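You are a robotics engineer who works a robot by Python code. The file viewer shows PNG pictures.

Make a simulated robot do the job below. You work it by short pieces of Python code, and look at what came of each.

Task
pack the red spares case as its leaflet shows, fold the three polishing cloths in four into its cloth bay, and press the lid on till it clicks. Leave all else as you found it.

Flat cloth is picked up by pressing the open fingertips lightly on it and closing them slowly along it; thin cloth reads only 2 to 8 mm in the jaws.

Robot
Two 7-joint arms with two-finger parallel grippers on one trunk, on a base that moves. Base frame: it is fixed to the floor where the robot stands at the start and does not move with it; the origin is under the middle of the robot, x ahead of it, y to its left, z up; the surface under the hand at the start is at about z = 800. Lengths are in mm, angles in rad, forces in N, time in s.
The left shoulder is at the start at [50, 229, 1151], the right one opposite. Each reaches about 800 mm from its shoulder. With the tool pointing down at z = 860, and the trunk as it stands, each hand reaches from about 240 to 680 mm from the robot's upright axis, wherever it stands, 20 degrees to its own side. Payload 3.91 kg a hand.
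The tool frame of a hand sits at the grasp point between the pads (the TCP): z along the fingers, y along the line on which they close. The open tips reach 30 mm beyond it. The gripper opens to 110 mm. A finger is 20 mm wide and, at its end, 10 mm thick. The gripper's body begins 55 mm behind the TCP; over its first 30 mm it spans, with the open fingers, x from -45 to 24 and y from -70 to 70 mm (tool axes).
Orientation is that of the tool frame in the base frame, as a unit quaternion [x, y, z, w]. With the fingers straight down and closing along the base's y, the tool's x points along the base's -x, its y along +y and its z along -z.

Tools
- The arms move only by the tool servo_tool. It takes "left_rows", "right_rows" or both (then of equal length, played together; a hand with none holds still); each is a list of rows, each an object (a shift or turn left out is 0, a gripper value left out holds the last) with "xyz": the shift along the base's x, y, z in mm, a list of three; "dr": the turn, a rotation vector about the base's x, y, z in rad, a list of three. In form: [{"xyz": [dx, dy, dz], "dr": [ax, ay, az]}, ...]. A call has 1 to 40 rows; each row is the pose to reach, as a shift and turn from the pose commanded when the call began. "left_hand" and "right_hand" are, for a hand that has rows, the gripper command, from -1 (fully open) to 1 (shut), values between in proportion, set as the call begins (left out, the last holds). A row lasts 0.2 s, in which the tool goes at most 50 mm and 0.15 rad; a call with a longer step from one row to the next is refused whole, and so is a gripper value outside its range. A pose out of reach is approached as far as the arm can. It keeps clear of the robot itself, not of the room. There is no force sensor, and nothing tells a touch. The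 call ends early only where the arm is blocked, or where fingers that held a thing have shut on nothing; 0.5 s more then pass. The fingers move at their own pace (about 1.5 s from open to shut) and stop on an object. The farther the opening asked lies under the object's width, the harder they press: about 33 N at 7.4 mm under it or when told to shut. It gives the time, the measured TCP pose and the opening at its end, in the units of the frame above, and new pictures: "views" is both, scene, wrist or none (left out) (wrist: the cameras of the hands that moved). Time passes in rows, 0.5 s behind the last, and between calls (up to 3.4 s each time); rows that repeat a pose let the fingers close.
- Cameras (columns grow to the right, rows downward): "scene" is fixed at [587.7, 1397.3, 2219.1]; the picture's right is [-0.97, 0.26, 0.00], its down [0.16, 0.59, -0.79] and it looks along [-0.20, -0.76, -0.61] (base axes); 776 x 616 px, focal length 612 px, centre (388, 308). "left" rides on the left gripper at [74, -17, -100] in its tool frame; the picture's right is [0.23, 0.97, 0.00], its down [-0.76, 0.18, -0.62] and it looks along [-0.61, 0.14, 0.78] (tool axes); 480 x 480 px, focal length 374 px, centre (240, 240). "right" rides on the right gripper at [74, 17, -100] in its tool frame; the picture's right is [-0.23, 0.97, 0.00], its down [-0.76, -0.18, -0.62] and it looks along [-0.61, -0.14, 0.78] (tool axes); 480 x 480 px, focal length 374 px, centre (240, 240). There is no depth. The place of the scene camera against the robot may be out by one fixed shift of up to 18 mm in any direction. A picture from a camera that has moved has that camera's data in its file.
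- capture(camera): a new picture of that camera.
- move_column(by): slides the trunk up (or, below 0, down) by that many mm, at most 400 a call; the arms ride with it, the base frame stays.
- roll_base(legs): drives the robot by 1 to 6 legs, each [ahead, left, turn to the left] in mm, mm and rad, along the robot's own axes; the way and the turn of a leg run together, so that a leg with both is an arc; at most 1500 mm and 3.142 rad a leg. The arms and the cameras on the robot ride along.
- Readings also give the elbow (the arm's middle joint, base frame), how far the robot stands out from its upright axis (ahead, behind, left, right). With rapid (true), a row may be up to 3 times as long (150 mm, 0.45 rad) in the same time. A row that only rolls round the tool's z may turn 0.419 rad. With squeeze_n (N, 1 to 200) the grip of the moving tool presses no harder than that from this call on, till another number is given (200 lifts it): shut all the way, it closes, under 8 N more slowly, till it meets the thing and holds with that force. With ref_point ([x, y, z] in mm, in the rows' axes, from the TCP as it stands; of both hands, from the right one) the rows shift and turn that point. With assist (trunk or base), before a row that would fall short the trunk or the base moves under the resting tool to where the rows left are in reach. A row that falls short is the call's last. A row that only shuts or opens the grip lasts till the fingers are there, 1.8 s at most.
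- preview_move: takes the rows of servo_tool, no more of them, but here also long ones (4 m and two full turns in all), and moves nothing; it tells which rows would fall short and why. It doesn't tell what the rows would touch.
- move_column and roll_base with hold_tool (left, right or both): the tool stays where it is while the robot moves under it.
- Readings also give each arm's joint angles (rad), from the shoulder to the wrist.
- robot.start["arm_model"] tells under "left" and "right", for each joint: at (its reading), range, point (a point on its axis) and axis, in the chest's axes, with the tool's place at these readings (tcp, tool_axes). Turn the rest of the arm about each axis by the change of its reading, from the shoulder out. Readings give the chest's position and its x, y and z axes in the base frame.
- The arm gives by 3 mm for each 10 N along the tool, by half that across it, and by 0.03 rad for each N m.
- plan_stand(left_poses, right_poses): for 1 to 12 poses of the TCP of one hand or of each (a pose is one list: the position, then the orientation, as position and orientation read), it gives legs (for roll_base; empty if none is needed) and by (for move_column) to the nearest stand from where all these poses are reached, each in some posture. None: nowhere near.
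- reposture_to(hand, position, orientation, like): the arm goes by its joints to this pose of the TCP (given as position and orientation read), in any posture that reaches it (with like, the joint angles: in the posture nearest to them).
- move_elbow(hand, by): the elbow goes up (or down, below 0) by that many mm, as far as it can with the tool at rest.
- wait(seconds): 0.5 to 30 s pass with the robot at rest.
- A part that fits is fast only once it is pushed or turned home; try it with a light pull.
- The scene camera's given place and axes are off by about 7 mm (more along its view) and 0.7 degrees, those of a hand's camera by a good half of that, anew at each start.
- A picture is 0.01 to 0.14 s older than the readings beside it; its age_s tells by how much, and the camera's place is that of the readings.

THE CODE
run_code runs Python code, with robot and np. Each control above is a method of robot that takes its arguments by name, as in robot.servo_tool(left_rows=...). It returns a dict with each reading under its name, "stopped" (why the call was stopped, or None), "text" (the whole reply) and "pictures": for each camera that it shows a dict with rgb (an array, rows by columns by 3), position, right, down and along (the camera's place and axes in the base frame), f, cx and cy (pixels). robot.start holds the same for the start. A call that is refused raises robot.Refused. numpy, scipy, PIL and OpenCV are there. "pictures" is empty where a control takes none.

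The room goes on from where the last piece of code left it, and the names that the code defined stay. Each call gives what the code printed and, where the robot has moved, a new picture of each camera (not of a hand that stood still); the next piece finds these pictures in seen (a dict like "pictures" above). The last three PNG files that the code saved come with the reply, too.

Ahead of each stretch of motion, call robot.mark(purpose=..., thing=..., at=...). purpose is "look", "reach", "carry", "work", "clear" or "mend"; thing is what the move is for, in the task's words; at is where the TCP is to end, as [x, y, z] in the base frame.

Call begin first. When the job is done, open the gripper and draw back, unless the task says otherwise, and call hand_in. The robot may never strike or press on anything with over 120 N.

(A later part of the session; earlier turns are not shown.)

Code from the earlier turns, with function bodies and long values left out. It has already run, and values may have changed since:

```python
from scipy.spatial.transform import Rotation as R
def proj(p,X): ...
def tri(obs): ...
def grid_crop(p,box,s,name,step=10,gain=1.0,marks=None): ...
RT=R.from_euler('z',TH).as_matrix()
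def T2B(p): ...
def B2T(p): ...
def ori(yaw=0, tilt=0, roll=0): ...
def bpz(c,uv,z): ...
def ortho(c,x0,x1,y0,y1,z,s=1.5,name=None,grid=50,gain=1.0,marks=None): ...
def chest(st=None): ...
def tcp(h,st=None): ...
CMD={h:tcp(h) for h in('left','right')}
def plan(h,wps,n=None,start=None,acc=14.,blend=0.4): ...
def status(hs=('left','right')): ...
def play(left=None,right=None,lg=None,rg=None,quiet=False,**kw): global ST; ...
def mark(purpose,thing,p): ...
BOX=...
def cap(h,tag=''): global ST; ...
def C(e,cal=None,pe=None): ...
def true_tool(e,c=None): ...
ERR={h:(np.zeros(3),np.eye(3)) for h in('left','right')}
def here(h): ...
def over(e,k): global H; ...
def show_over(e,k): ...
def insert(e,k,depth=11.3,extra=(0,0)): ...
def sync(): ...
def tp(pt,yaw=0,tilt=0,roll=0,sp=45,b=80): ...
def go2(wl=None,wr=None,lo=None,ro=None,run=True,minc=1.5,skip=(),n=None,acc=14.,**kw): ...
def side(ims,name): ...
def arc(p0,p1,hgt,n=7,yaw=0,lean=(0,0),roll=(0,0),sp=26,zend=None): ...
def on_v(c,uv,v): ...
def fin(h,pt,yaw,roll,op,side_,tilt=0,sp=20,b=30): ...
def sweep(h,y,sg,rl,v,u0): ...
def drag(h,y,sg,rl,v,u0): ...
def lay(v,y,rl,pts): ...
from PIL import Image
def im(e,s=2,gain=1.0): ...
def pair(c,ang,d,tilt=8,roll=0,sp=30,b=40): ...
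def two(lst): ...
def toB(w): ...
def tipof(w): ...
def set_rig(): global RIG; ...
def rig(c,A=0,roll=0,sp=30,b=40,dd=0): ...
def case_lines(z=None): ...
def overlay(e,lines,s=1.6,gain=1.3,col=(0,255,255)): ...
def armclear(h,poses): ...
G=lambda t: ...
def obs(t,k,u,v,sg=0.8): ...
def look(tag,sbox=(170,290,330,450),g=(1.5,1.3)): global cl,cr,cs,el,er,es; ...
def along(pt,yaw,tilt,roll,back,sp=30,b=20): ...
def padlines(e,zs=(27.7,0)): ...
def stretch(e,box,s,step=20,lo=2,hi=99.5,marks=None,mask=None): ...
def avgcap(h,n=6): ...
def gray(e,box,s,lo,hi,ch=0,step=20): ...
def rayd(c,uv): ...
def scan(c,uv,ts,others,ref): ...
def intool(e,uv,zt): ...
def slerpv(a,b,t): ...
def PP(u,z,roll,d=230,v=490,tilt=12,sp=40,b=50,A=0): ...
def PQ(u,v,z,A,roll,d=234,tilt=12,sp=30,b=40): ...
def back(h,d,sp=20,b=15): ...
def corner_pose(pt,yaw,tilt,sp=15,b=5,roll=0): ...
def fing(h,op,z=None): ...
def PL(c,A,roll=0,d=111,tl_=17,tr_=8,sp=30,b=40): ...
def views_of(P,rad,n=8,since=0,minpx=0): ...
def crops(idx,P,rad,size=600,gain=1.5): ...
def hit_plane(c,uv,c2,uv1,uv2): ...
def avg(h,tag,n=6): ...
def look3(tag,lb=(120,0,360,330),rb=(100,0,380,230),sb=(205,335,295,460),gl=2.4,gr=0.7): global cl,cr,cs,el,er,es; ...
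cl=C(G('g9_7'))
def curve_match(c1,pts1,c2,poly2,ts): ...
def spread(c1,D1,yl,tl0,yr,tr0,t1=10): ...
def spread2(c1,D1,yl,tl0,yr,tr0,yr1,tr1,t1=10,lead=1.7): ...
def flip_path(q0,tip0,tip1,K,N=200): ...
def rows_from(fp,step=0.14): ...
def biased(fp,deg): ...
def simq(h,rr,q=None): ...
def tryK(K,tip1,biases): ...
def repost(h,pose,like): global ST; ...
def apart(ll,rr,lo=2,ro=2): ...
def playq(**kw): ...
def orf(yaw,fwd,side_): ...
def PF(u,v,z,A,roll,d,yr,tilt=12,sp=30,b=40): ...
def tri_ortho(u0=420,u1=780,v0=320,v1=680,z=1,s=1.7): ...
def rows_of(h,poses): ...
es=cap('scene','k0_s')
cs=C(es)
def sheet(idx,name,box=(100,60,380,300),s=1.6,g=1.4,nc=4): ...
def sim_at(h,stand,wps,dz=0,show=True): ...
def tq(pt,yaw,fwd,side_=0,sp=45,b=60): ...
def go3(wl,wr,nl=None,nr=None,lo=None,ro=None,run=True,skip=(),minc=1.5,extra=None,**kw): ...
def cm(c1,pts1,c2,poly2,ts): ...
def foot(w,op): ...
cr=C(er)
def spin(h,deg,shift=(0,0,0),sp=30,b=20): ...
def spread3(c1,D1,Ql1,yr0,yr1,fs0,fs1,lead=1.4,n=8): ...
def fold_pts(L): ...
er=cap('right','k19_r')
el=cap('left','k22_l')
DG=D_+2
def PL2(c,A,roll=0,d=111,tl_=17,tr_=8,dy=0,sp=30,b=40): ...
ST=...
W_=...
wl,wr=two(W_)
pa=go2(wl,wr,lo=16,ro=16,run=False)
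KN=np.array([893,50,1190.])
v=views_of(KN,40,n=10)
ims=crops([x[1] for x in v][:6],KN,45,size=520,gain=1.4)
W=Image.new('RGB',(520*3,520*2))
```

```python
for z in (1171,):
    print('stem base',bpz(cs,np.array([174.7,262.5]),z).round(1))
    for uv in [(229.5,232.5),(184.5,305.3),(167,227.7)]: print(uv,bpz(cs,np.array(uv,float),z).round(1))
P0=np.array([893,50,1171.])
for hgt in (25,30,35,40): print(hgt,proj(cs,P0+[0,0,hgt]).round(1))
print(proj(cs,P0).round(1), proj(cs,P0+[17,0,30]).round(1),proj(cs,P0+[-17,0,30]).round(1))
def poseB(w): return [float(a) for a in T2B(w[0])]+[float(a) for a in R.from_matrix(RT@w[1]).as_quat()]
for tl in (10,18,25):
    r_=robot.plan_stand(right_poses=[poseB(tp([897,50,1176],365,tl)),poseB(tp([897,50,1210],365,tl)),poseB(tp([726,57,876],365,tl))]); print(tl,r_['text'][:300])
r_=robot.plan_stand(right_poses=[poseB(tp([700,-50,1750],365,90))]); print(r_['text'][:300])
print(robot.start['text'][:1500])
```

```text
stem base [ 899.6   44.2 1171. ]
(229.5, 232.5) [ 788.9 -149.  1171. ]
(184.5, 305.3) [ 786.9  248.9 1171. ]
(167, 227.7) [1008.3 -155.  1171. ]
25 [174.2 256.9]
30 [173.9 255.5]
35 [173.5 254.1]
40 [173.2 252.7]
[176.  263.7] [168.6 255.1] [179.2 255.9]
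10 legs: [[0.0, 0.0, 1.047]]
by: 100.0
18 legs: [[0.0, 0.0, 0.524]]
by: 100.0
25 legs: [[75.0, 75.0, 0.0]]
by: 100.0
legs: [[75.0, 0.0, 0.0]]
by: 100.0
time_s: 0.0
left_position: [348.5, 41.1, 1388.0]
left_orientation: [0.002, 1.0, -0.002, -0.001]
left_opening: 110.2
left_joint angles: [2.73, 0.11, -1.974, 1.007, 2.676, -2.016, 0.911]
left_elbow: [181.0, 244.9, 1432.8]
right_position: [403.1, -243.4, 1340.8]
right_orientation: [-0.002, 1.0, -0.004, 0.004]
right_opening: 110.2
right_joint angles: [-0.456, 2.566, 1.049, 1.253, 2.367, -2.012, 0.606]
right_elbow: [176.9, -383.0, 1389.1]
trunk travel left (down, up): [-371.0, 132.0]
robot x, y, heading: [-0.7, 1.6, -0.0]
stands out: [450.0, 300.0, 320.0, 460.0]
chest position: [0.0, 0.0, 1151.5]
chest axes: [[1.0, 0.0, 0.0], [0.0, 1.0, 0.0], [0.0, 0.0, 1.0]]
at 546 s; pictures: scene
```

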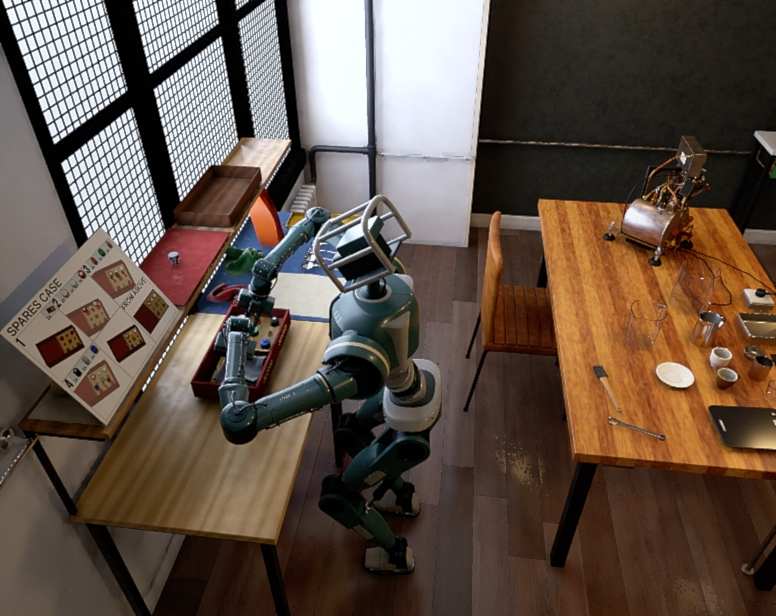

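```python
print(ST['trunk travel left (down, up)'])
st=B2T([*ST['robot x, y, heading'][:2],0])[:2]
def lidway(tl,yw):
    K=np.array([897,48,1199.]); Q=ori(yw,tl,0); P=lambda p,sp=40:(np.array(p,float),Q,sp,30)
    a=[tq([660,70,1170],190,20,5),tq([700,55,1240],290,tl,3),P([800,48,1270]),P(K-Q[:,2]*45),P(K)]
    b=[P(K+[-8,0,25]),P([700,52,1228]),P([650,56,1190]),P([650,57,1010]),P([722,57.5,925]),P([722,57.5,903])]
    return a,b
for tl in (18,22,26,30):
    a,b=lidway(tl,365); print(tl)
    sim_at('right',st,a,dz=165); sim_at('right',st,a+b[:1],dz=165); sim_at('right',st,a+b,dz=165)
```

```text
[-328.0, 175.0]
18
right [228.60445832 168.07049603] 41 rows ik 0.2 clear 147 q [ 1.78  0.19 -1.63  0.77 -1.56  1.43 -2.65] margin [0.94 0.6  0.85 0.44 1.24 0.43 0.3 ] elbow [ 579. -103. 1336.] sw 580
right [228.60445832 168.07049603] 42 rows ik 0.2 clear 160 q [ 1.82  0.21 -1.62  0.8  -1.55  1.47 -2.64] margin [0.94 0.6  0.85 0.44 1.24 0.43 0.3 ] elbow [ 576. -107. 1349.] sw 578
right [228.60445832 168.07049603] 56 rows ik 0.2 clear 73 q [ 1.39  0.5  -1.94  1.65 -2.12  1.02 -1.85] margin [0.94 0.6  0.63 0.39 0.74 0.43 0.3 ] elbow [ 552. -194. 1215.] sw 444
22
right [228.60445832 168.07049603] 41 rows ik 0.2 clear 147 q [ 1.79  0.25 -1.65  0.9  -1.59  1.36 -2.58] margin [0.92 0.65 0.85 0.44 1.24 0.48 0.3 ] elbow [ 576. -121. 1338.] sw 567
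right [228.60445832 168.07049603] 42 rows ik 0.3 clear 160 q [ 1.83  0.26 -1.64  0.92 -1.57  1.4  -2.57] margin [0.92 0.66 0.85 0.44 1.24 0.48 0.3 ] elbow [ 572. -124. 1351.] sw 564
right [228.60445832 168.07049603] 56 rows ik 0.2 clear 86 q [ 1.41  0.5  -1.99  1.69 -2.22  0.99 -1.75] margin [0.92 0.66 0.58 0.35 0.64 0.48 0.3 ] elbow [ 552. -196. 1219.] sw 435
26
right [228.60445832 168.07049603] 41 rows ik 0.2 clear 145 q [ 1.81  0.3  -1.69  1.   -1.62  1.28 -2.51] margin [0.9  0.7  0.85 0.44 1.24 0.52 0.3 ] elbow [ 572. -135. 1341.] sw 554
right [228.60445832 168.07049603] 42 rows ik 0.2 clear 158 q [ 1.85  0.31 -1.67  1.02 -1.6   1.32 -2.5 ] margin [0.9  0.71 0.85 0.44 1.24 0.52 0.3 ] elbow [ 568. -138. 1354.] sw 551
right [228.60445832 168.07049603] 56 rows ik 0.3 clear 99 q [ 1.42  0.5  -2.04  1.73 -2.33  0.97 -1.64] margin [0.9  0.71 0.53 0.3  0.53 0.52 0.3 ] elbow [ 553. -196. 1223.] sw 427
30
right [228.60445832 168.07049603] 41 rows ik 0.2 clear 142 q [ 1.82  0.34 -1.73  1.1  -1.66  1.2  -2.44] margin [0.88 0.74 0.84 0.44 1.21 0.54 0.3 ] elbow [ 567. -147. 1345.] sw 542
right [228.60445832 168.07049603] 42 rows ik 0.2 clear 156 q [ 1.87  0.35 -1.71  1.12 -1.63  1.25 -2.44] margin [0.88 0.75 0.84 0.44 1.22 0.54 0.3 ] elbow [ 563. -150. 1357.] sw 539
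right [228.60445832 168.07049603] 56 rows ik 0.2 clear 112 q [ 1.44  0.5  -2.09  1.76 -2.45  0.96 -1.53] margin [0.88 0.76 0.48 0.26 0.42 0.54 0.3 ] elbow [ 554. -196. 1226.] sw 420
at 546 s; pictures: none, as the robot has not moved
```

```python
mark('reach','lid',here('right')[0]+[0,0,165])
ST=robot.move_column(by=165); sync(); print(ST['stopped']); status(); print(chest()[0])
look('k27',None,g=(1.6,1.3))
BOX['lid']=([783,-155,1150],[1010,252,1173]); BOX['knob']=([872,22,1170],[922,72,1207]); BOX['tray']=([780,-560,1160],[1010,-175,1235])
TLD=19; QD=ori(360,TLD,0); KC=np.array([897,48,1200.])
view1=(KC-QD[:,2]*95+[-35,0,0],QD,35,30)
wr=[tq([672,75,1165],185,19,9),tq([720,58,1232],290,19,3),view1]
wl=[tp([650,290,1060],-80,26,8),tp([590,335,945],-60,35,0)]
pa=go3(wl,wr,nl=20,ro=56,run=False); armclear('left',pa['left']); armclear('right',pa['right'])
```

```text
None
left t 548.1 at [ 676.4  247.5 1141.5] err [0. 0. 0.] [0. 0. 0.] open 16.6 elbow [ 528.  584. 1261.] q [ 1.5   0.72 -1.35  2.05  1.34 -1.38 -0.17]
right t 548.1 at [ 678.3   75.3 1142.5] err [0. 0. 0.] [0. 0. 0.] open 15.8 elbow [ 510. -259. 1332.] q [ 1.82  0.75 -1.73  2.04 -1.63  1.13  2.73]
[ 229.03413022  168.34505397 1274.9       ]
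left 20 rows; clear: body-shelf 62@2, body-leaflet 65@0, body-lid 71@4
right 39 rows; clear: finger-shelf 57@0, finger-lid 63@19, body-shelf 63@0
hands apart 112 @ 0
every row is in reach
left arm clear 125 @ 0 ik err 0.2 q end [ 0.93  1.27 -1.48  2.27  1.06 -0.7   0.03] elbow [ 372.  687. 1211.]
right arm clear 166 @ 38 ik err 0.3 q end [ 1.97  0.33 -1.61  1.1  -1.51  1.59 -2.38] elbow [ 554. -145. 1390.]
at 548 s; pictures: scene, right, left, w_now.png
```

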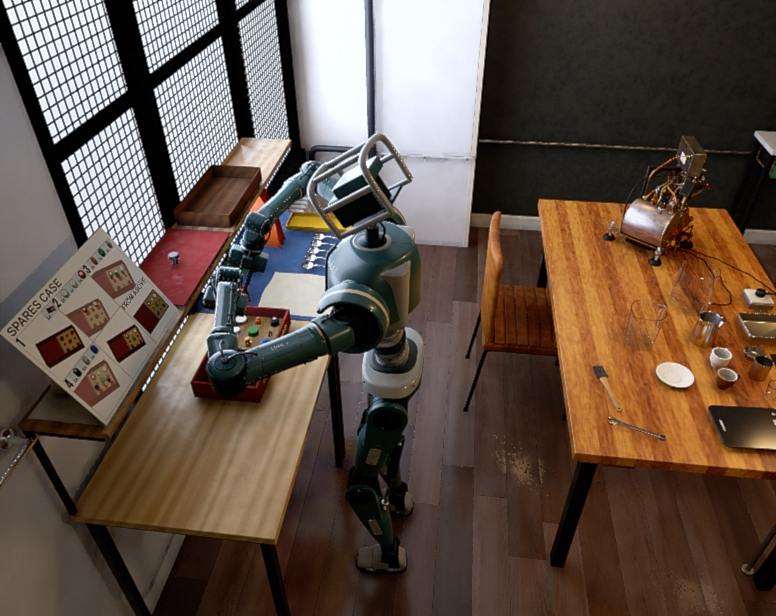

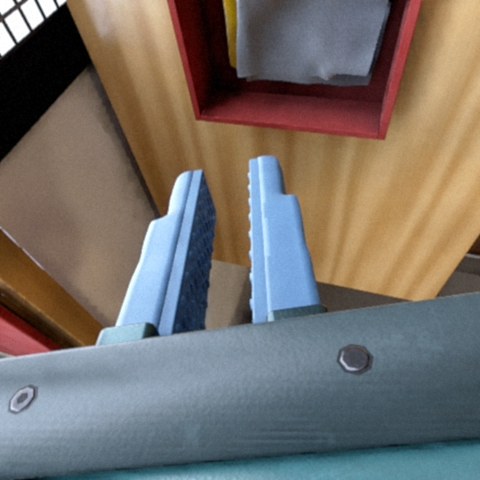

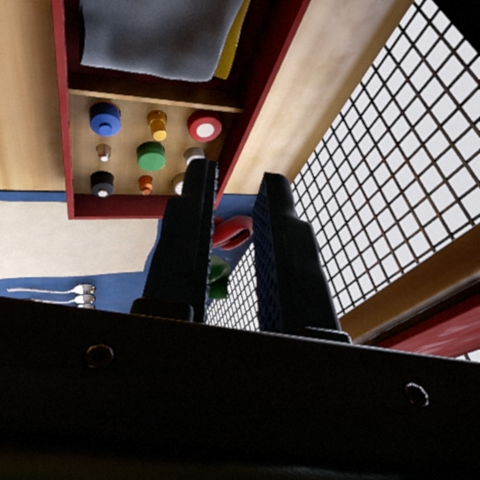

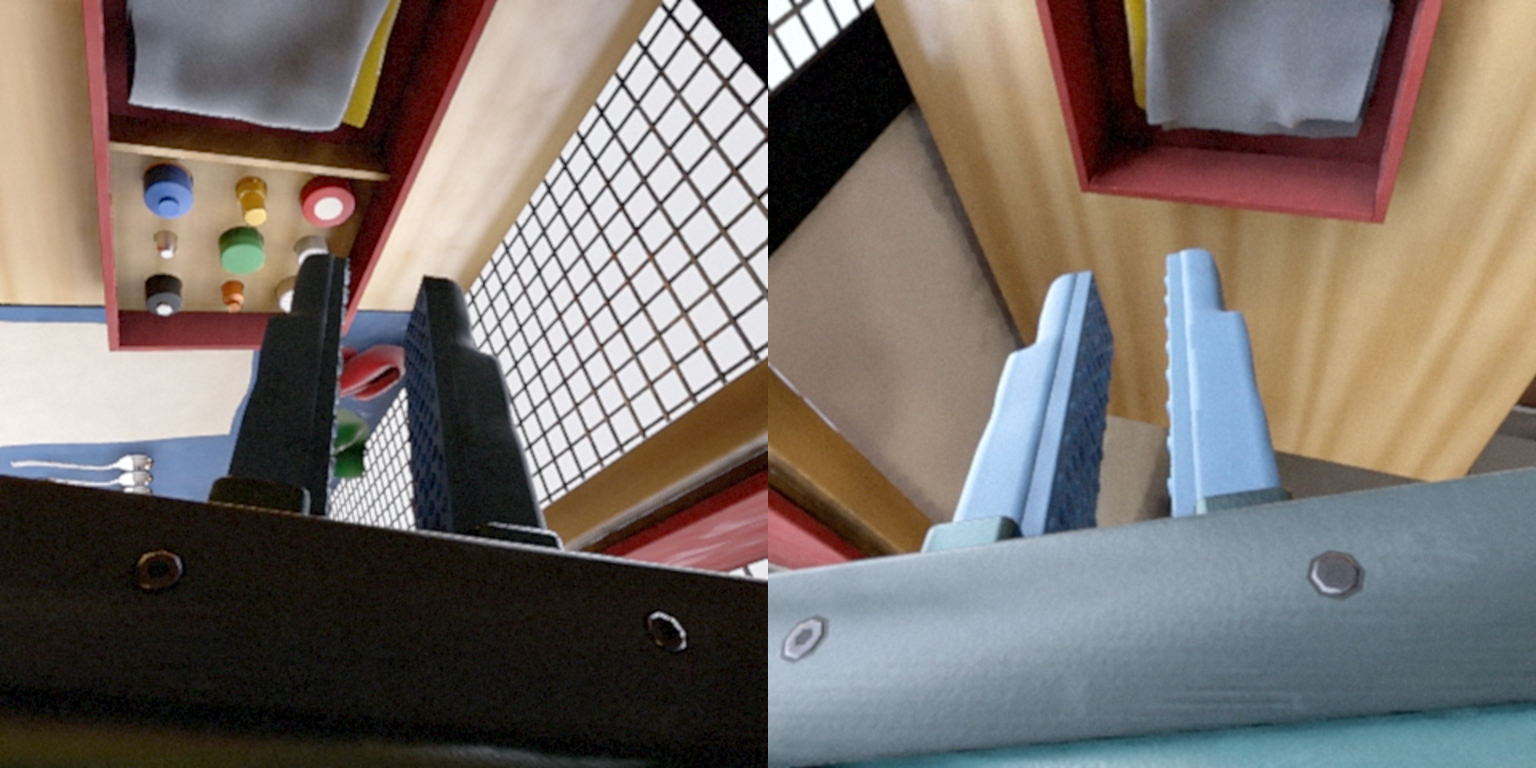

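```python
mark('reach','lid',KC)
go3(wl,wr,nl=20,ro=56)
look('m1',None,g=(1.5,1.3))
```

```text
left 20 rows; clear: body-shelf 62@2, body-leaflet 65@0, body-lid 71@4
right 39 rows; clear: finger-shelf 57@0, finger-lid 63@19, body-shelf 63@0
hands apart 112 @ 0
left t 556.2 at [585.2 352.8 967.7] err [0.5 0.2 1.1] [-0.1 -0.  -0.4] open 16.6 elbow [ 371.  687. 1208.] q [ 0.91  1.27 -1.44  2.26  1.08 -0.7   0.01]
right t 556.2 at [ 832.9   46.6 1292. ] err [0.1 0.2 0.5] [-0.1  0.6 -0.2] open 56.2 elbow [ 555. -142. 1388.] q [ 1.96  0.33 -1.59  1.08 -1.51  1.6  -2.39]
at 556 s; pictures: scene, right, left, w_now.png
```

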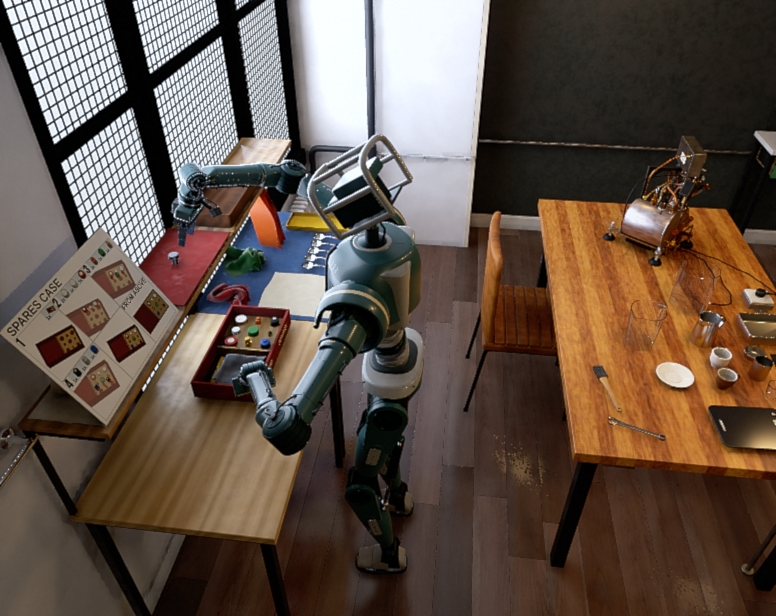

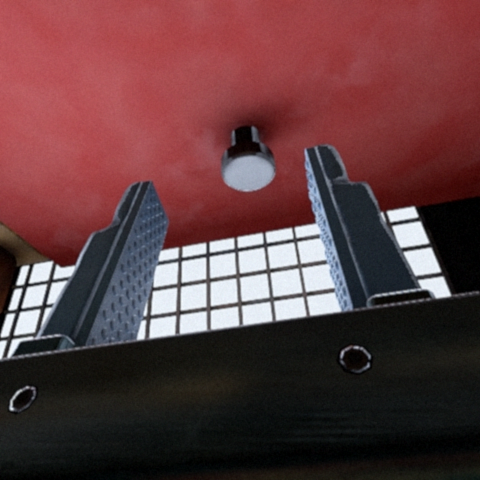

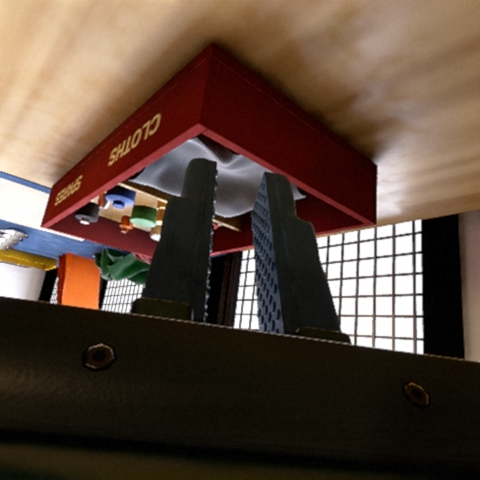

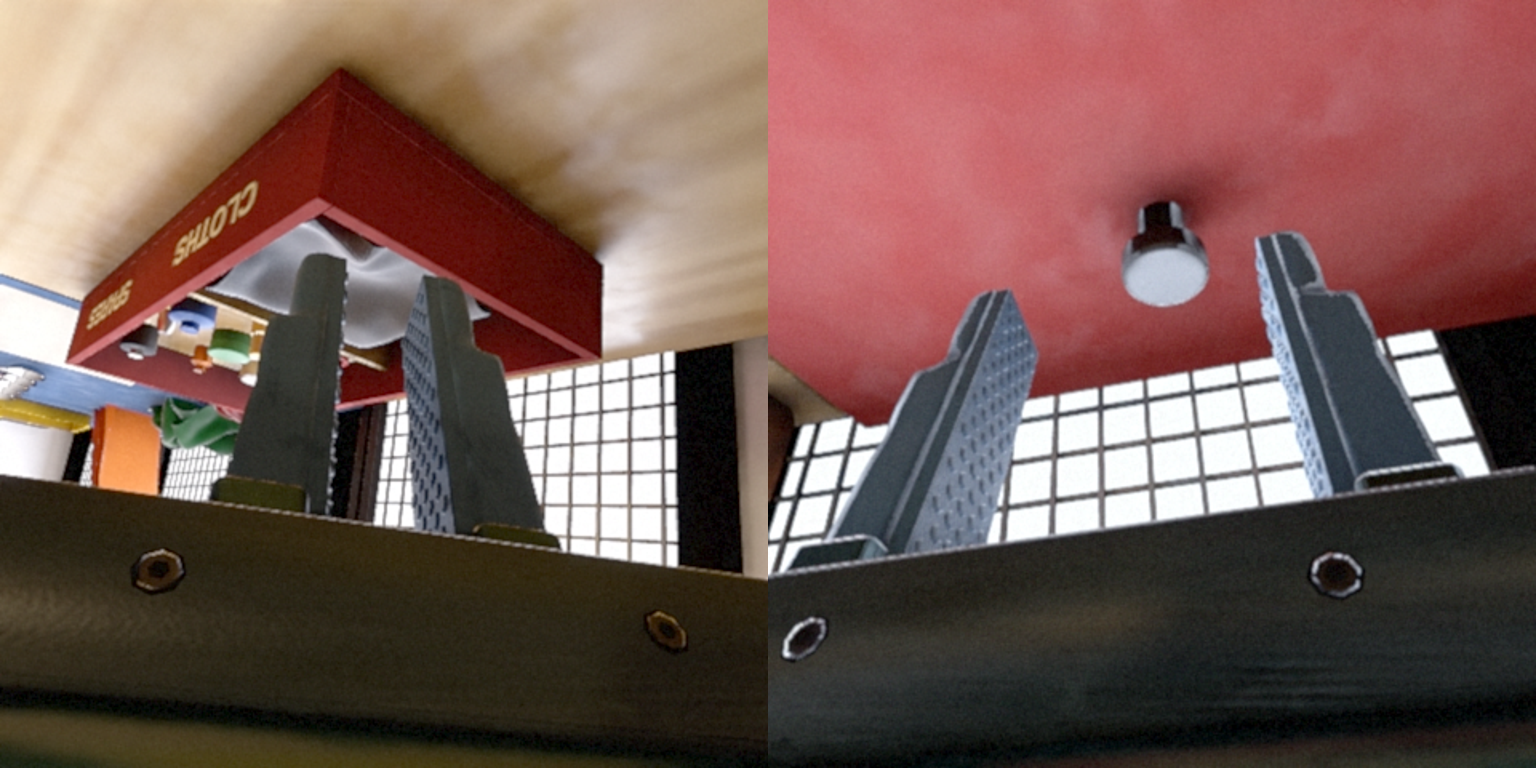

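```python
X,r_=tri([(cr,248.5,174.3),(cs,173.4,254.7)]); print('cap top',X.round(1),r_)
def circ(c,r,n=48): a=np.linspace(0,2*np.pi,n); return np.array(c)+np.stack([r*np.cos(a),r*np.sin(a),0*a],1)
for z in (1200,1204,1208):
    print(z,bpz(cr,np.array([248.5,174.3]),z).round(1),np.linalg.norm(bpz(cr,np.array([221.5,176.]),z)-bpz(cr,np.array([275.7,171.]),z)).round(1))
side([grid_crop(er,(205,110,295,205),9,None,10,gain=1.8),grid_crop(er,(0,190,160,290),5.5,None,10,gain=1.5)],'w_now.png')
for uv in [(57,266),(165,247.5),(240,234),(310,222),(400,208),(470,198)]: print(uv,bpz(cr,np.array(uv,float),1171).round(1))
```

```text
cap top [ 894.5   50.  1204.5] [array([-0.1, -1.6]), array([-0.2, -0.2])]
1200 [ 900.4   49.2 1200. ] 32.8
1204 [ 896.3   49.7 1204. ] 32.0
1208 [ 892.2   50.2 1208. ] 31.2
(57, 266) [1000.2 -153.5 1171. ]
(165, 247.5) [1001.5  -46.2 1171. ]
(240, 234) [1001.3   23.6 1171. ]
(310, 222) [1002.1   85.  1171. ]
(400, 208) [1005.   159.8 1171. ]
(470, 198) [1008.4  215.7 1171. ]
at 556 s; pictures: w_now.png
```

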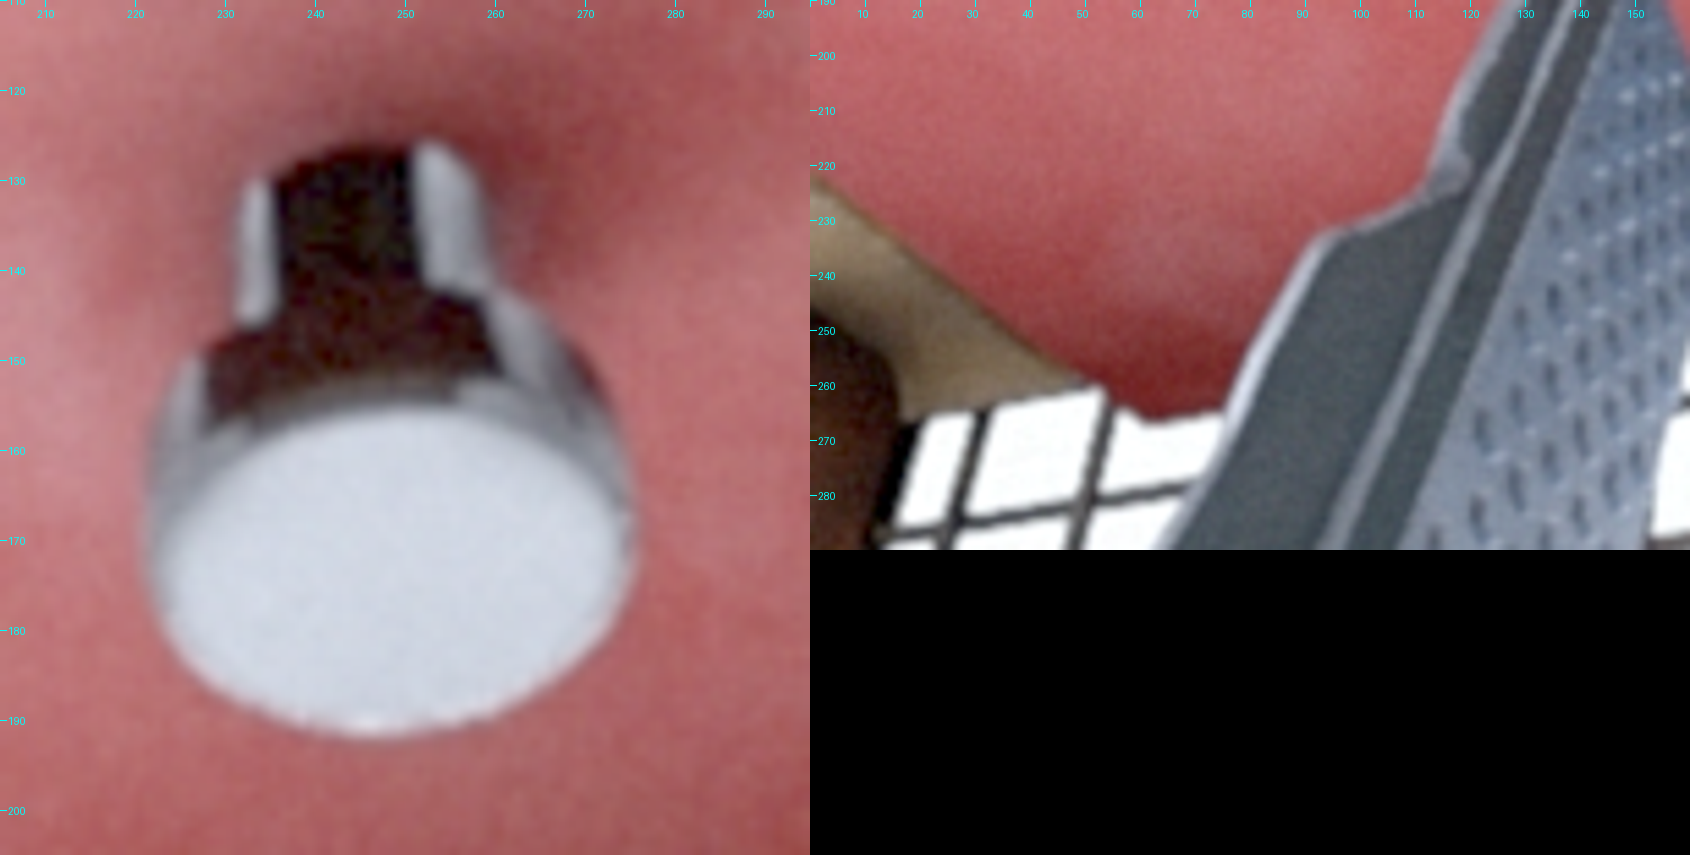

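```python
e_m1=er; c_m1=cr
BOX['knob']=([878,34,1170],[911,66,1205])
gt=np.array([901.6,50,1176.8]); gD=tp(gt,360,TLD,0,18,8)
pre=(gD[0]-QD[:,2]*38,QD,30,15)
go2(None,[pre],skip=['knob'],n=4)
er=cap('right','m2_r'); cr=C(er)
grid_crop(er,(180,90,310,230),7,'w_now.png',10,gain=1.8,marks=[proj(cr,circ([894.5,50,1204.5],14.7)),proj(cr,circ([894.5,50,1171],9))])
```

```text
right 4 rows; clear: finger-lid 37@3, finger-shelf 39@3, body-lid 110@3
hands apart 405
right t 557.4 at [ 882.1   48.1 1240.9] err [-0.  -0.   0.3] [ 0.   0.6 -0.2] open 56.2 elbow [ 573. -107. 1359.] q [ 1.86  0.21 -1.62  0.83 -1.56  1.5  -2.52]
at 557 s; pictures: scene, right, w_now.png
```

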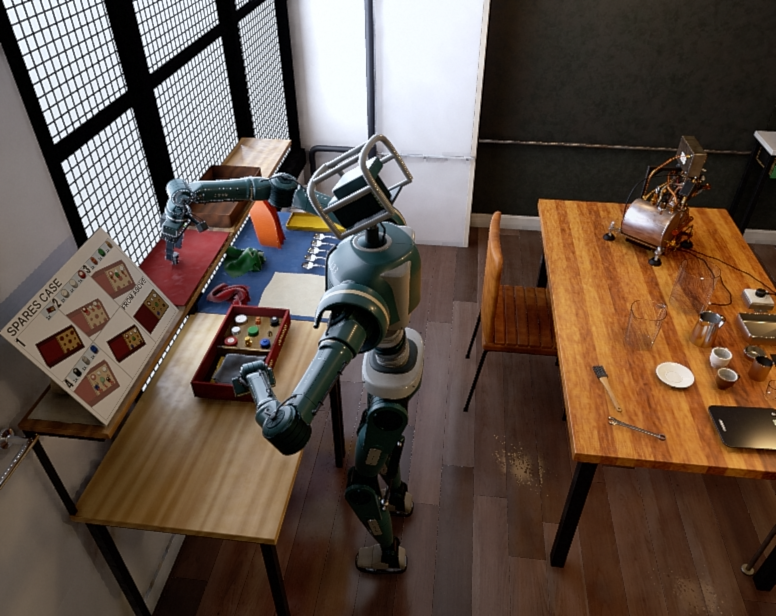

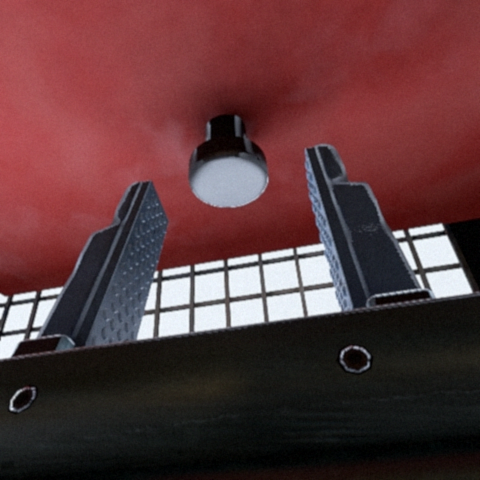

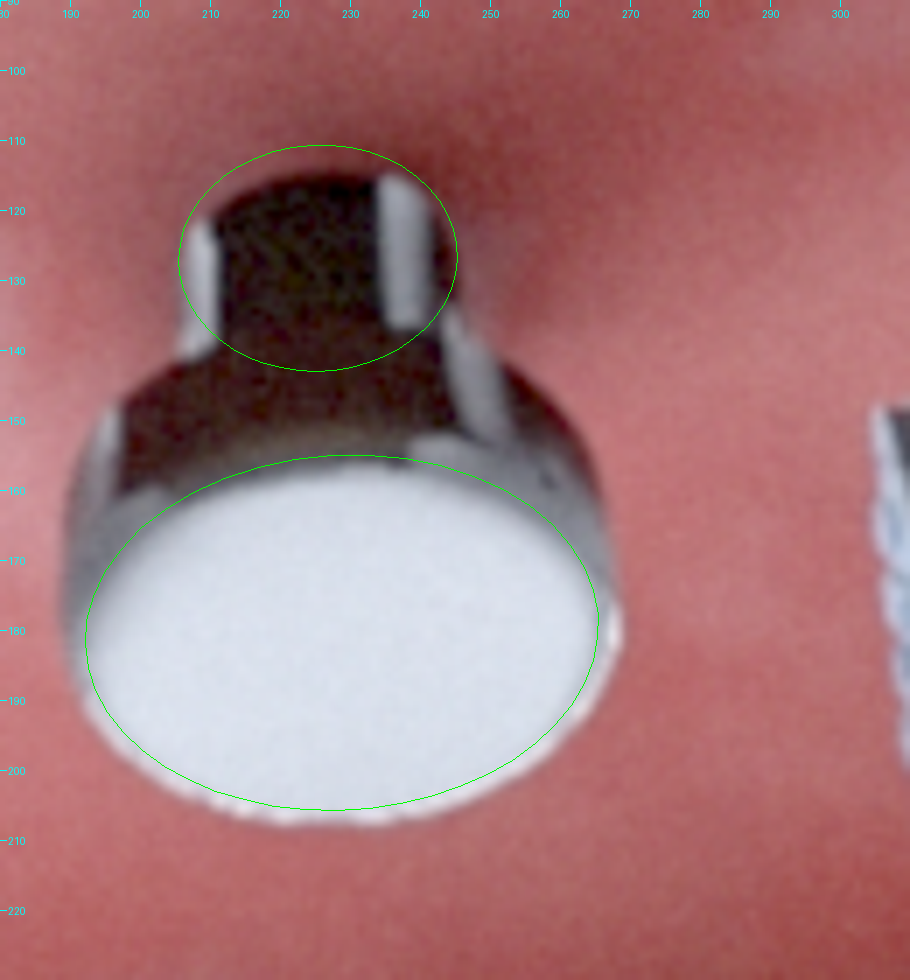

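```python
gt=np.array([902.2,50,1177.5]); gD=tp(gt,360,TLD,0,16,8)
mark('reach','lid',gD[0])
go2(None,[gD],skip=['knob','lid'],ro=46,n=5,minc=-1)
play(right=[CMD['right']]*2,rg=0,squeeze_n=200)
er=cap('right','m3_r'); cr=C(er); e_m3=er
im(er,2,1.3).save('w_now.png')
```

```text
right 5 rows; clear: finger-shelf 4@4, body-shelf 77@4, cam-shelf 83@4
hands apart 390
right t 558.9 at [ 894.6   48.3 1207.3] err [-0.7  0.3  1.9] [ 0.1  0.1 -0.3] open 45.7 elbow [ 578. -103. 1342.] q [ 1.8   0.2  -1.64  0.8  -1.58  1.44 -2.54]
right t 559.6 at [ 894.4   47.7 1207.3] err [-0.9 -0.3  1.9] [ 0.   0.1 -0.3] open 31.0 elbow [ 578. -104. 1342.] q [ 1.8   0.2  -1.64  0.8  -1.58  1.44 -2.53]
at 560 s; pictures: scene, right, w_now.png
```

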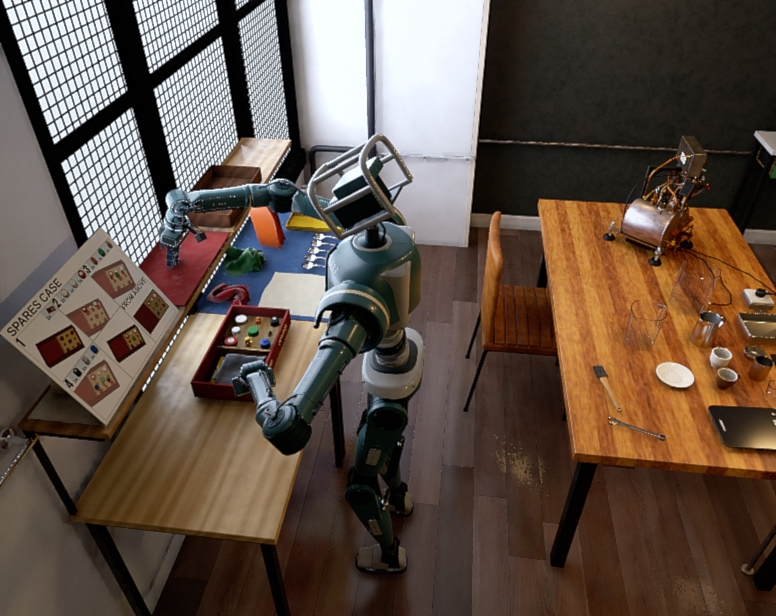

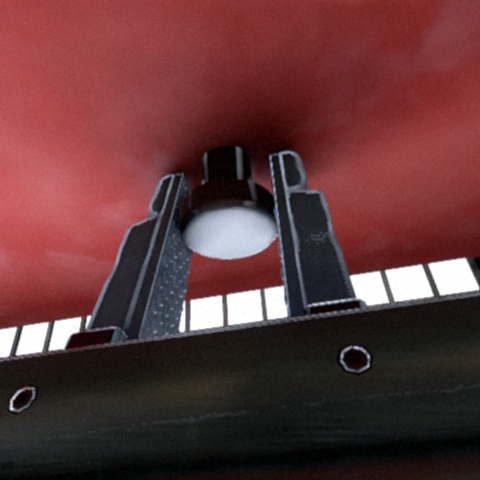

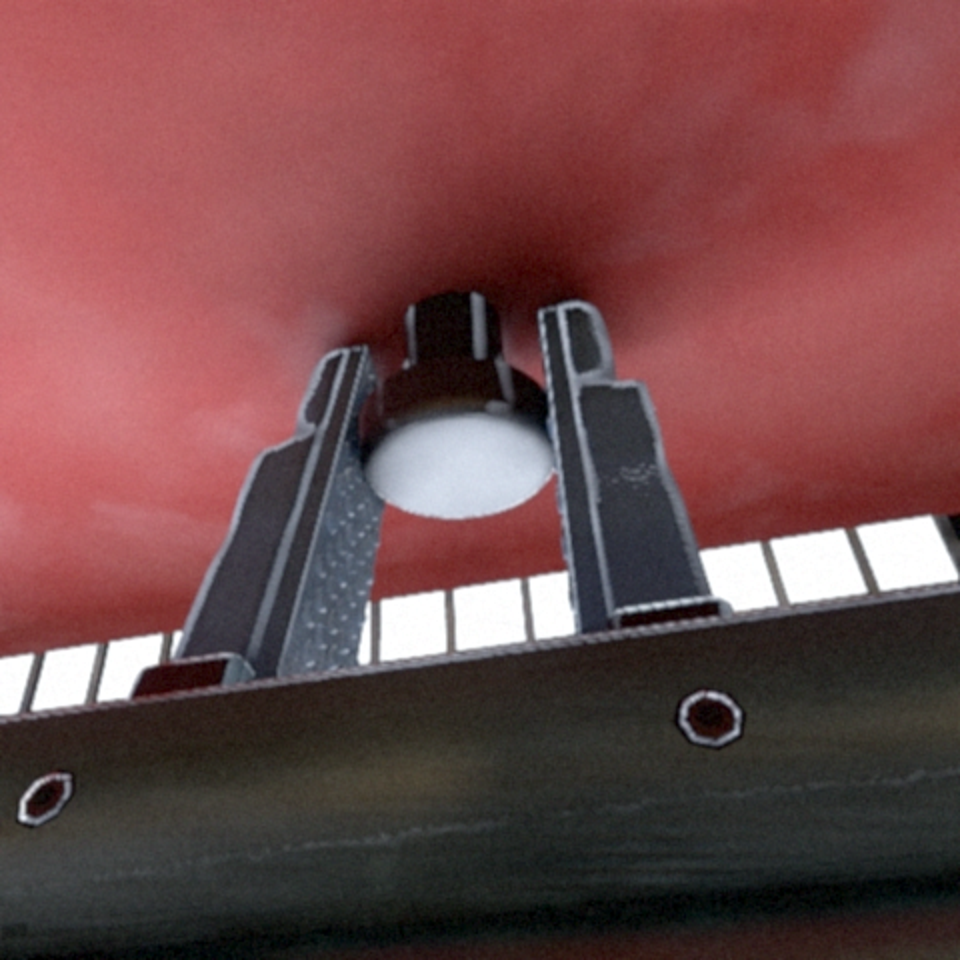

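```python
def back_edge(e,cols,r0=190,r1=345):
    rgb=e['rgb'].astype(float); g=rgb[...,1]; out=[]
    for x in cols:
        col=g[r0:r1,x]; red=(rgb[r0:r1,x,0]-rgb[r0:r1,x,1])
        for i in range(6,len(col)-4):
            if col[i-1]<150<=col[i] and col[i+2]>225 and red[i-6:i-3].min()>25:
                lo=col[i-5:i-3].mean(); hi=col[i+2:i+4].max(); m=(lo+hi)/2
                j=[k for k in range(i-3,i+3) if col[k-1]<m<=col[k]]
                if j: k=j[0]; out.append((x+.5,r0+k-1+.5+(m-col[k-1])/(col[k]-col[k-1])))
                break
    P=np.array(out); 
    for _ in range(3):
        a=np.polyfit(P[:,0],P[:,1],1); r_=P[:,1]-np.polyval(a,P[:,0]); P=P[np.abs(r_)<max(0.5,2*r_.std())]
    return P,a
ED={}
for t in ('m1_r','m2_r','m3_r'):
    P,a=back_edge(G(t),range(2,478)); ED[t]=(P,a); print(t,len(P),P[0].round(1),P[-1].round(1),a.round(4))
for z in (1171,1173,1175,1177):
    o=[]
    for t in ED:
        c=C(G(t)); X=np.array([bpz(c,p,z) for p in ED[t][0][::5]]); f=np.polyfit(X[:,1]-50,X[:,0],1); o.append((round(f[1],1),round(np.degrees(-f[0]),2)))
    print(z,o)
X,r_=tri([(c_m1,248.5,173.7),(C(G('m2_r')),229,181.5),(cr,230.5,232.5)]); print('cap',X.round(1),r_)
grid_crop(er,(160,130,310,280),6,'w_now.png',10,gain=1.8,marks=[proj(cr,circ(X,14.7)),proj(cr,circ([X[0],X[1],1173],8.5))])
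print(here('right')[0], tcp('right')[0], CMD['right'][0], ERR['right'])
```

```text
m1_r 172 [ 61.5 267.3] [413.5 206.4] [ -0.1739 278.2919]
m2_r 223 [  5.5 296. ] [441.5 223.5] [ -0.1672 297.1484]
m3_r 252 [  2.5 328.7] [465.5 258. ] [ -0.1541 329.2917]
1171 [(np.float64(1005.4), np.float64(-0.38)), (np.float64(1005.9), np.float64(-0.38)), (np.float64(1007.2), np.float64(-0.45))]
1173 [(np.float64(1002.5), np.float64(-0.38)), (np.float64(1002.7), np.float64(-0.38)), (np.float64(1003.0), np.float64(-0.45))]
1175 [(np.float64(999.7), np.float64(-0.38)), (np.float64(999.5), np.float64(-0.38)), (np.float64(998.9), np.float64(-0.45))]
1177 [(np.float64(996.8), np.float64(-0.38)), (np.float64(996.2), np.float64(-0.38)), (np.float64(994.8), np.float64(-0.45))]
cap [ 898.7   49.8 1200.8] [array([ 0.4, -0.6]), array([1.5, 1.1]), array([-2.5, -0.3])]
[ 893.18176212   50.         1203.69086454] [ 894.41966294   47.6875932  1207.3       ] [ 895.28469369   47.9985637  1205.40606723] (array([-2.10293157,  2.0014363 , -1.71520268]), array([[ 0.9999961 , -0.00250237, -0.00123907],
       [ 0.00250421,  0.99999576,  0.00148418],
       [ 0.00123536, -0.00148728,  0.99999813]]))
at 560 s; pictures: w_now.png
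```

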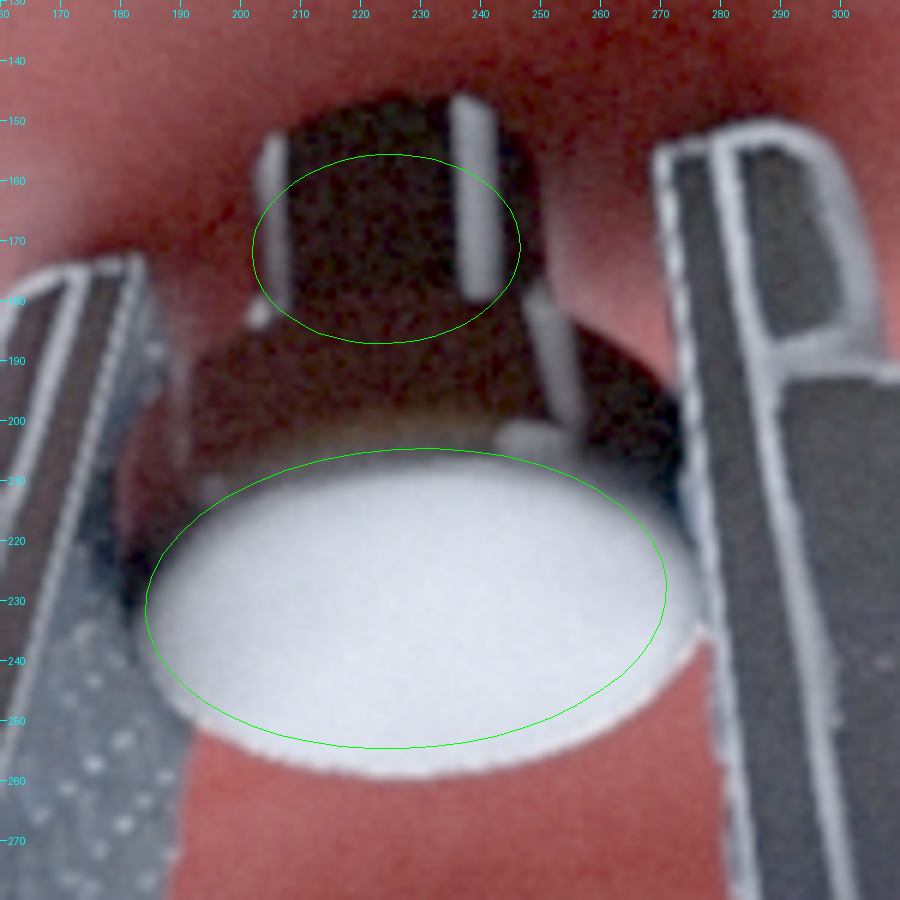

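```python
zL=1173.7
for t,front,l_,r2 in [('m1_r',(245.5,126.2),(231,137),(259.5,136)),('m2_r',(226,114.6),(205.7,129),(245.5,128)),('m3_r',(226,146),(202,163),(250.5,162))]:
    c=C(G(t)); f=bpz(c,np.array(front,float),zL); a=bpz(c,np.array(l_,float),zL); b=bpz(c,np.array(r2,float),zL); print(t,f.round(1),a.round(1),b.round(1),'r',round(np.linalg.norm(a-b)/2,1),'u',round(f[0]+np.linalg.norm(a-b)/2,1),'v',round((a[1]+b[1])/2,1))
print([np.round(x,1) for x in (BOX['wF'][0],BOX['wB'][1])])
```

```text
m1_r [ 886.2   52.2 1173.7] [ 891.9   41.7 1173.7] [ 896.    59.3 1173.7] r 9.0 u 895.2 v 50.5
m2_r [ 885.8   52.3 1173.7] [ 890.7   41.8 1173.7] [ 894.9   59.  1173.7] r 8.8 u 894.6 v 50.4
m3_r [ 885.5   53.7 1173.7] [ 890.9   43.2 1173.7] [ 895.4   60.5 1173.7] r 8.9 u 894.4 v 51.9
[array([ 614.9, -141.8,  800. ]), array([829.1, 257. , 869.6])]
at 560 s; pictures: none, as the robot has not moved
```

```python
pT,QT=true_tool(e_m3); print(pT.round(1), np.degrees(R.from_matrix(QT@QD.T).as_rotvec()).round(2))
Rz=lambda d:R.from_euler('z',d,degrees=True).as_matrix()
Lc=np.array([894.6,51.0,1173.7]); Ly=-0.42
LREL=[QT.T@(Lc-pT),QT.T@Rz(Ly)]
def lidpose(c,yaw=0,sp=35,b=30,RL=None):
    RL=Rz(yaw) if RL is None else RL; Q=RL@LREL[1].T; return (np.array(c,float)-Q@LREL[0],Q,sp,b)
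HU,HV=107.1,199.4
g_=np.array([[a,b,c] for a in np.linspace(-HU,HU,12) for b in np.linspace(-HV,HV,21) for c in(0,-12)])
LIDPTS=LREL[0]+g_@LREL[1].T
CC=np.array([722.0,57.56,869.6])
BOX.pop('lid',None); BOX.pop('knob',None)
wr=[lidpose(Lc+[-3,-1,18],-0.4,20,10),lidpose([820,48,1206],-0.3),lidpose([690,50,1206],0,40,40),lidpose([636,53,1165],0,40,40),lidpose([636,57,1030],0,40,50),lidpose([700,57.5,925],0,30,30),lidpose(CC+[0,0,28],0,18,10)]
tr=plan('right',wr,start=here('right'))
for k,(p,Q) in enumerate(tr):
    X=p+LIDPTS@Q.T; o=[]
    for b_ in('shelf','leaflet','tray','wF'):
        lo,hi=BOX[b_]; hi=list(hi)
        if b_=='shelf': hi[2]=1162
        d=np.maximum(np.array(lo)-X,X-np.array(hi)); o.append(round((np.linalg.norm(np.maximum(d,0),axis=1)+np.minimum(d.max(1),0)).min()))
    print(k,(p+Q@LREL[0]).round(0),o)
pa=go2(None,wr,run=False); armclear('right',pa['right'])
```

```text
[ 893.2   51.4 1204.4] [0.09 0.44 0.06]
0 [ 893.   50. 1186.] [11, 8, 25, 344]
1 [ 870.   49. 1196.] [22, 9, 24, 344]
2 [ 835.   48. 1203.] [29, 10, 24, 338]
3 [ 798.   48. 1206.] [32, 10, 23, 331]
4 [ 758.   49. 1206.] [32, 10, 24, 326]
5 [ 719.   50. 1206.] [32, 9, 25, 324]
6 [ 680.   51. 1197.] [23, 8, 26, 316]
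7 [ 649.   52. 1173.] [21, 33, 37, 292]
8 [ 636.   54. 1137.] [34, 53, 53, 255]
9 [ 636.   55. 1097.] [52, 82, 79, 215]
10 [ 637.   56. 1058.] [85, 116, 113, 176]
11 [ 645.   57. 1023.] [116, 146, 143, 142]
12 [658.  57. 994.] [143, 173, 170, 112]
13 [674.  57. 968.] [168, 197, 195, 87]
14 [689.  57. 943.] [193, 222, 220, 61]
15 [704.  58. 921.] [215, 244, 242, 39]
16 [715.  58. 906.] [230, 259, 256, 25]
17 [722.  58. 898.] [239, 267, 264, 16]
right 18 rows; clear: finger-shelf 16@0, finger-brass 40@17, finger-div 58@17
hands apart 206
every row is in reach
right arm clear 69 @ 17 ik err 0.2 q end [ 1.44  0.51 -1.93  1.69 -2.09  1.08 -1.77] elbow [ 554. -196. 1230.]
at 560 s; pictures: scene
```

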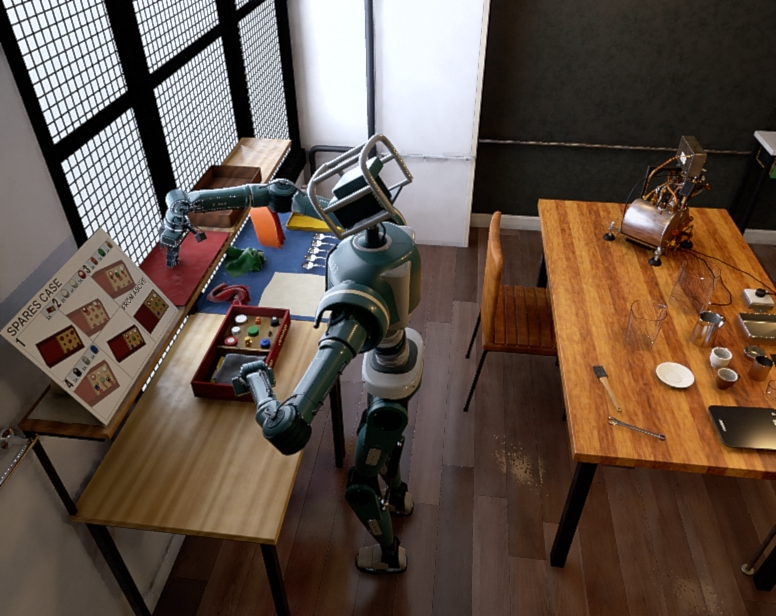

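```python
wr=[lidpose(Lc+[-2,-3,18],-0.4,14,8),lidpose([835,44,1206],-0.3,25,10)]
mark('carry','lid',lidpose(CC+[0,0,5])[0])
go2(None,wr,n=8)
er=cap('right','m4_r'); cr=C(er); es=cap('scene','m4_s'); cs=C(es)
P,a=back_edge(er,range(2,478)); print(len(P),a, 'was',ED['m3_r'][1])
side([im(e_m3,1.6,1.3),im(er,1.6,1.3)],'w_now.png')
```

```text
right 8 rows; clear: finger-shelf 9@0, body-shelf 82@0, cam-shelf 88@0
hands apart 388
right t 561.6 at [ 835.5   42.9 1239.1] err [-0.3 -0.1  0.7] [-0.1  0.2  0.1] open 31.0 elbow [ 558. -158. 1363.] q [ 1.88  0.38 -1.61  1.18 -1.56  1.52 -2.34]
231 [ -0.15324351 329.62466033] was [ -0.15405945 329.29172123]
at 562 s; pictures: scene, right, w_now.png
```

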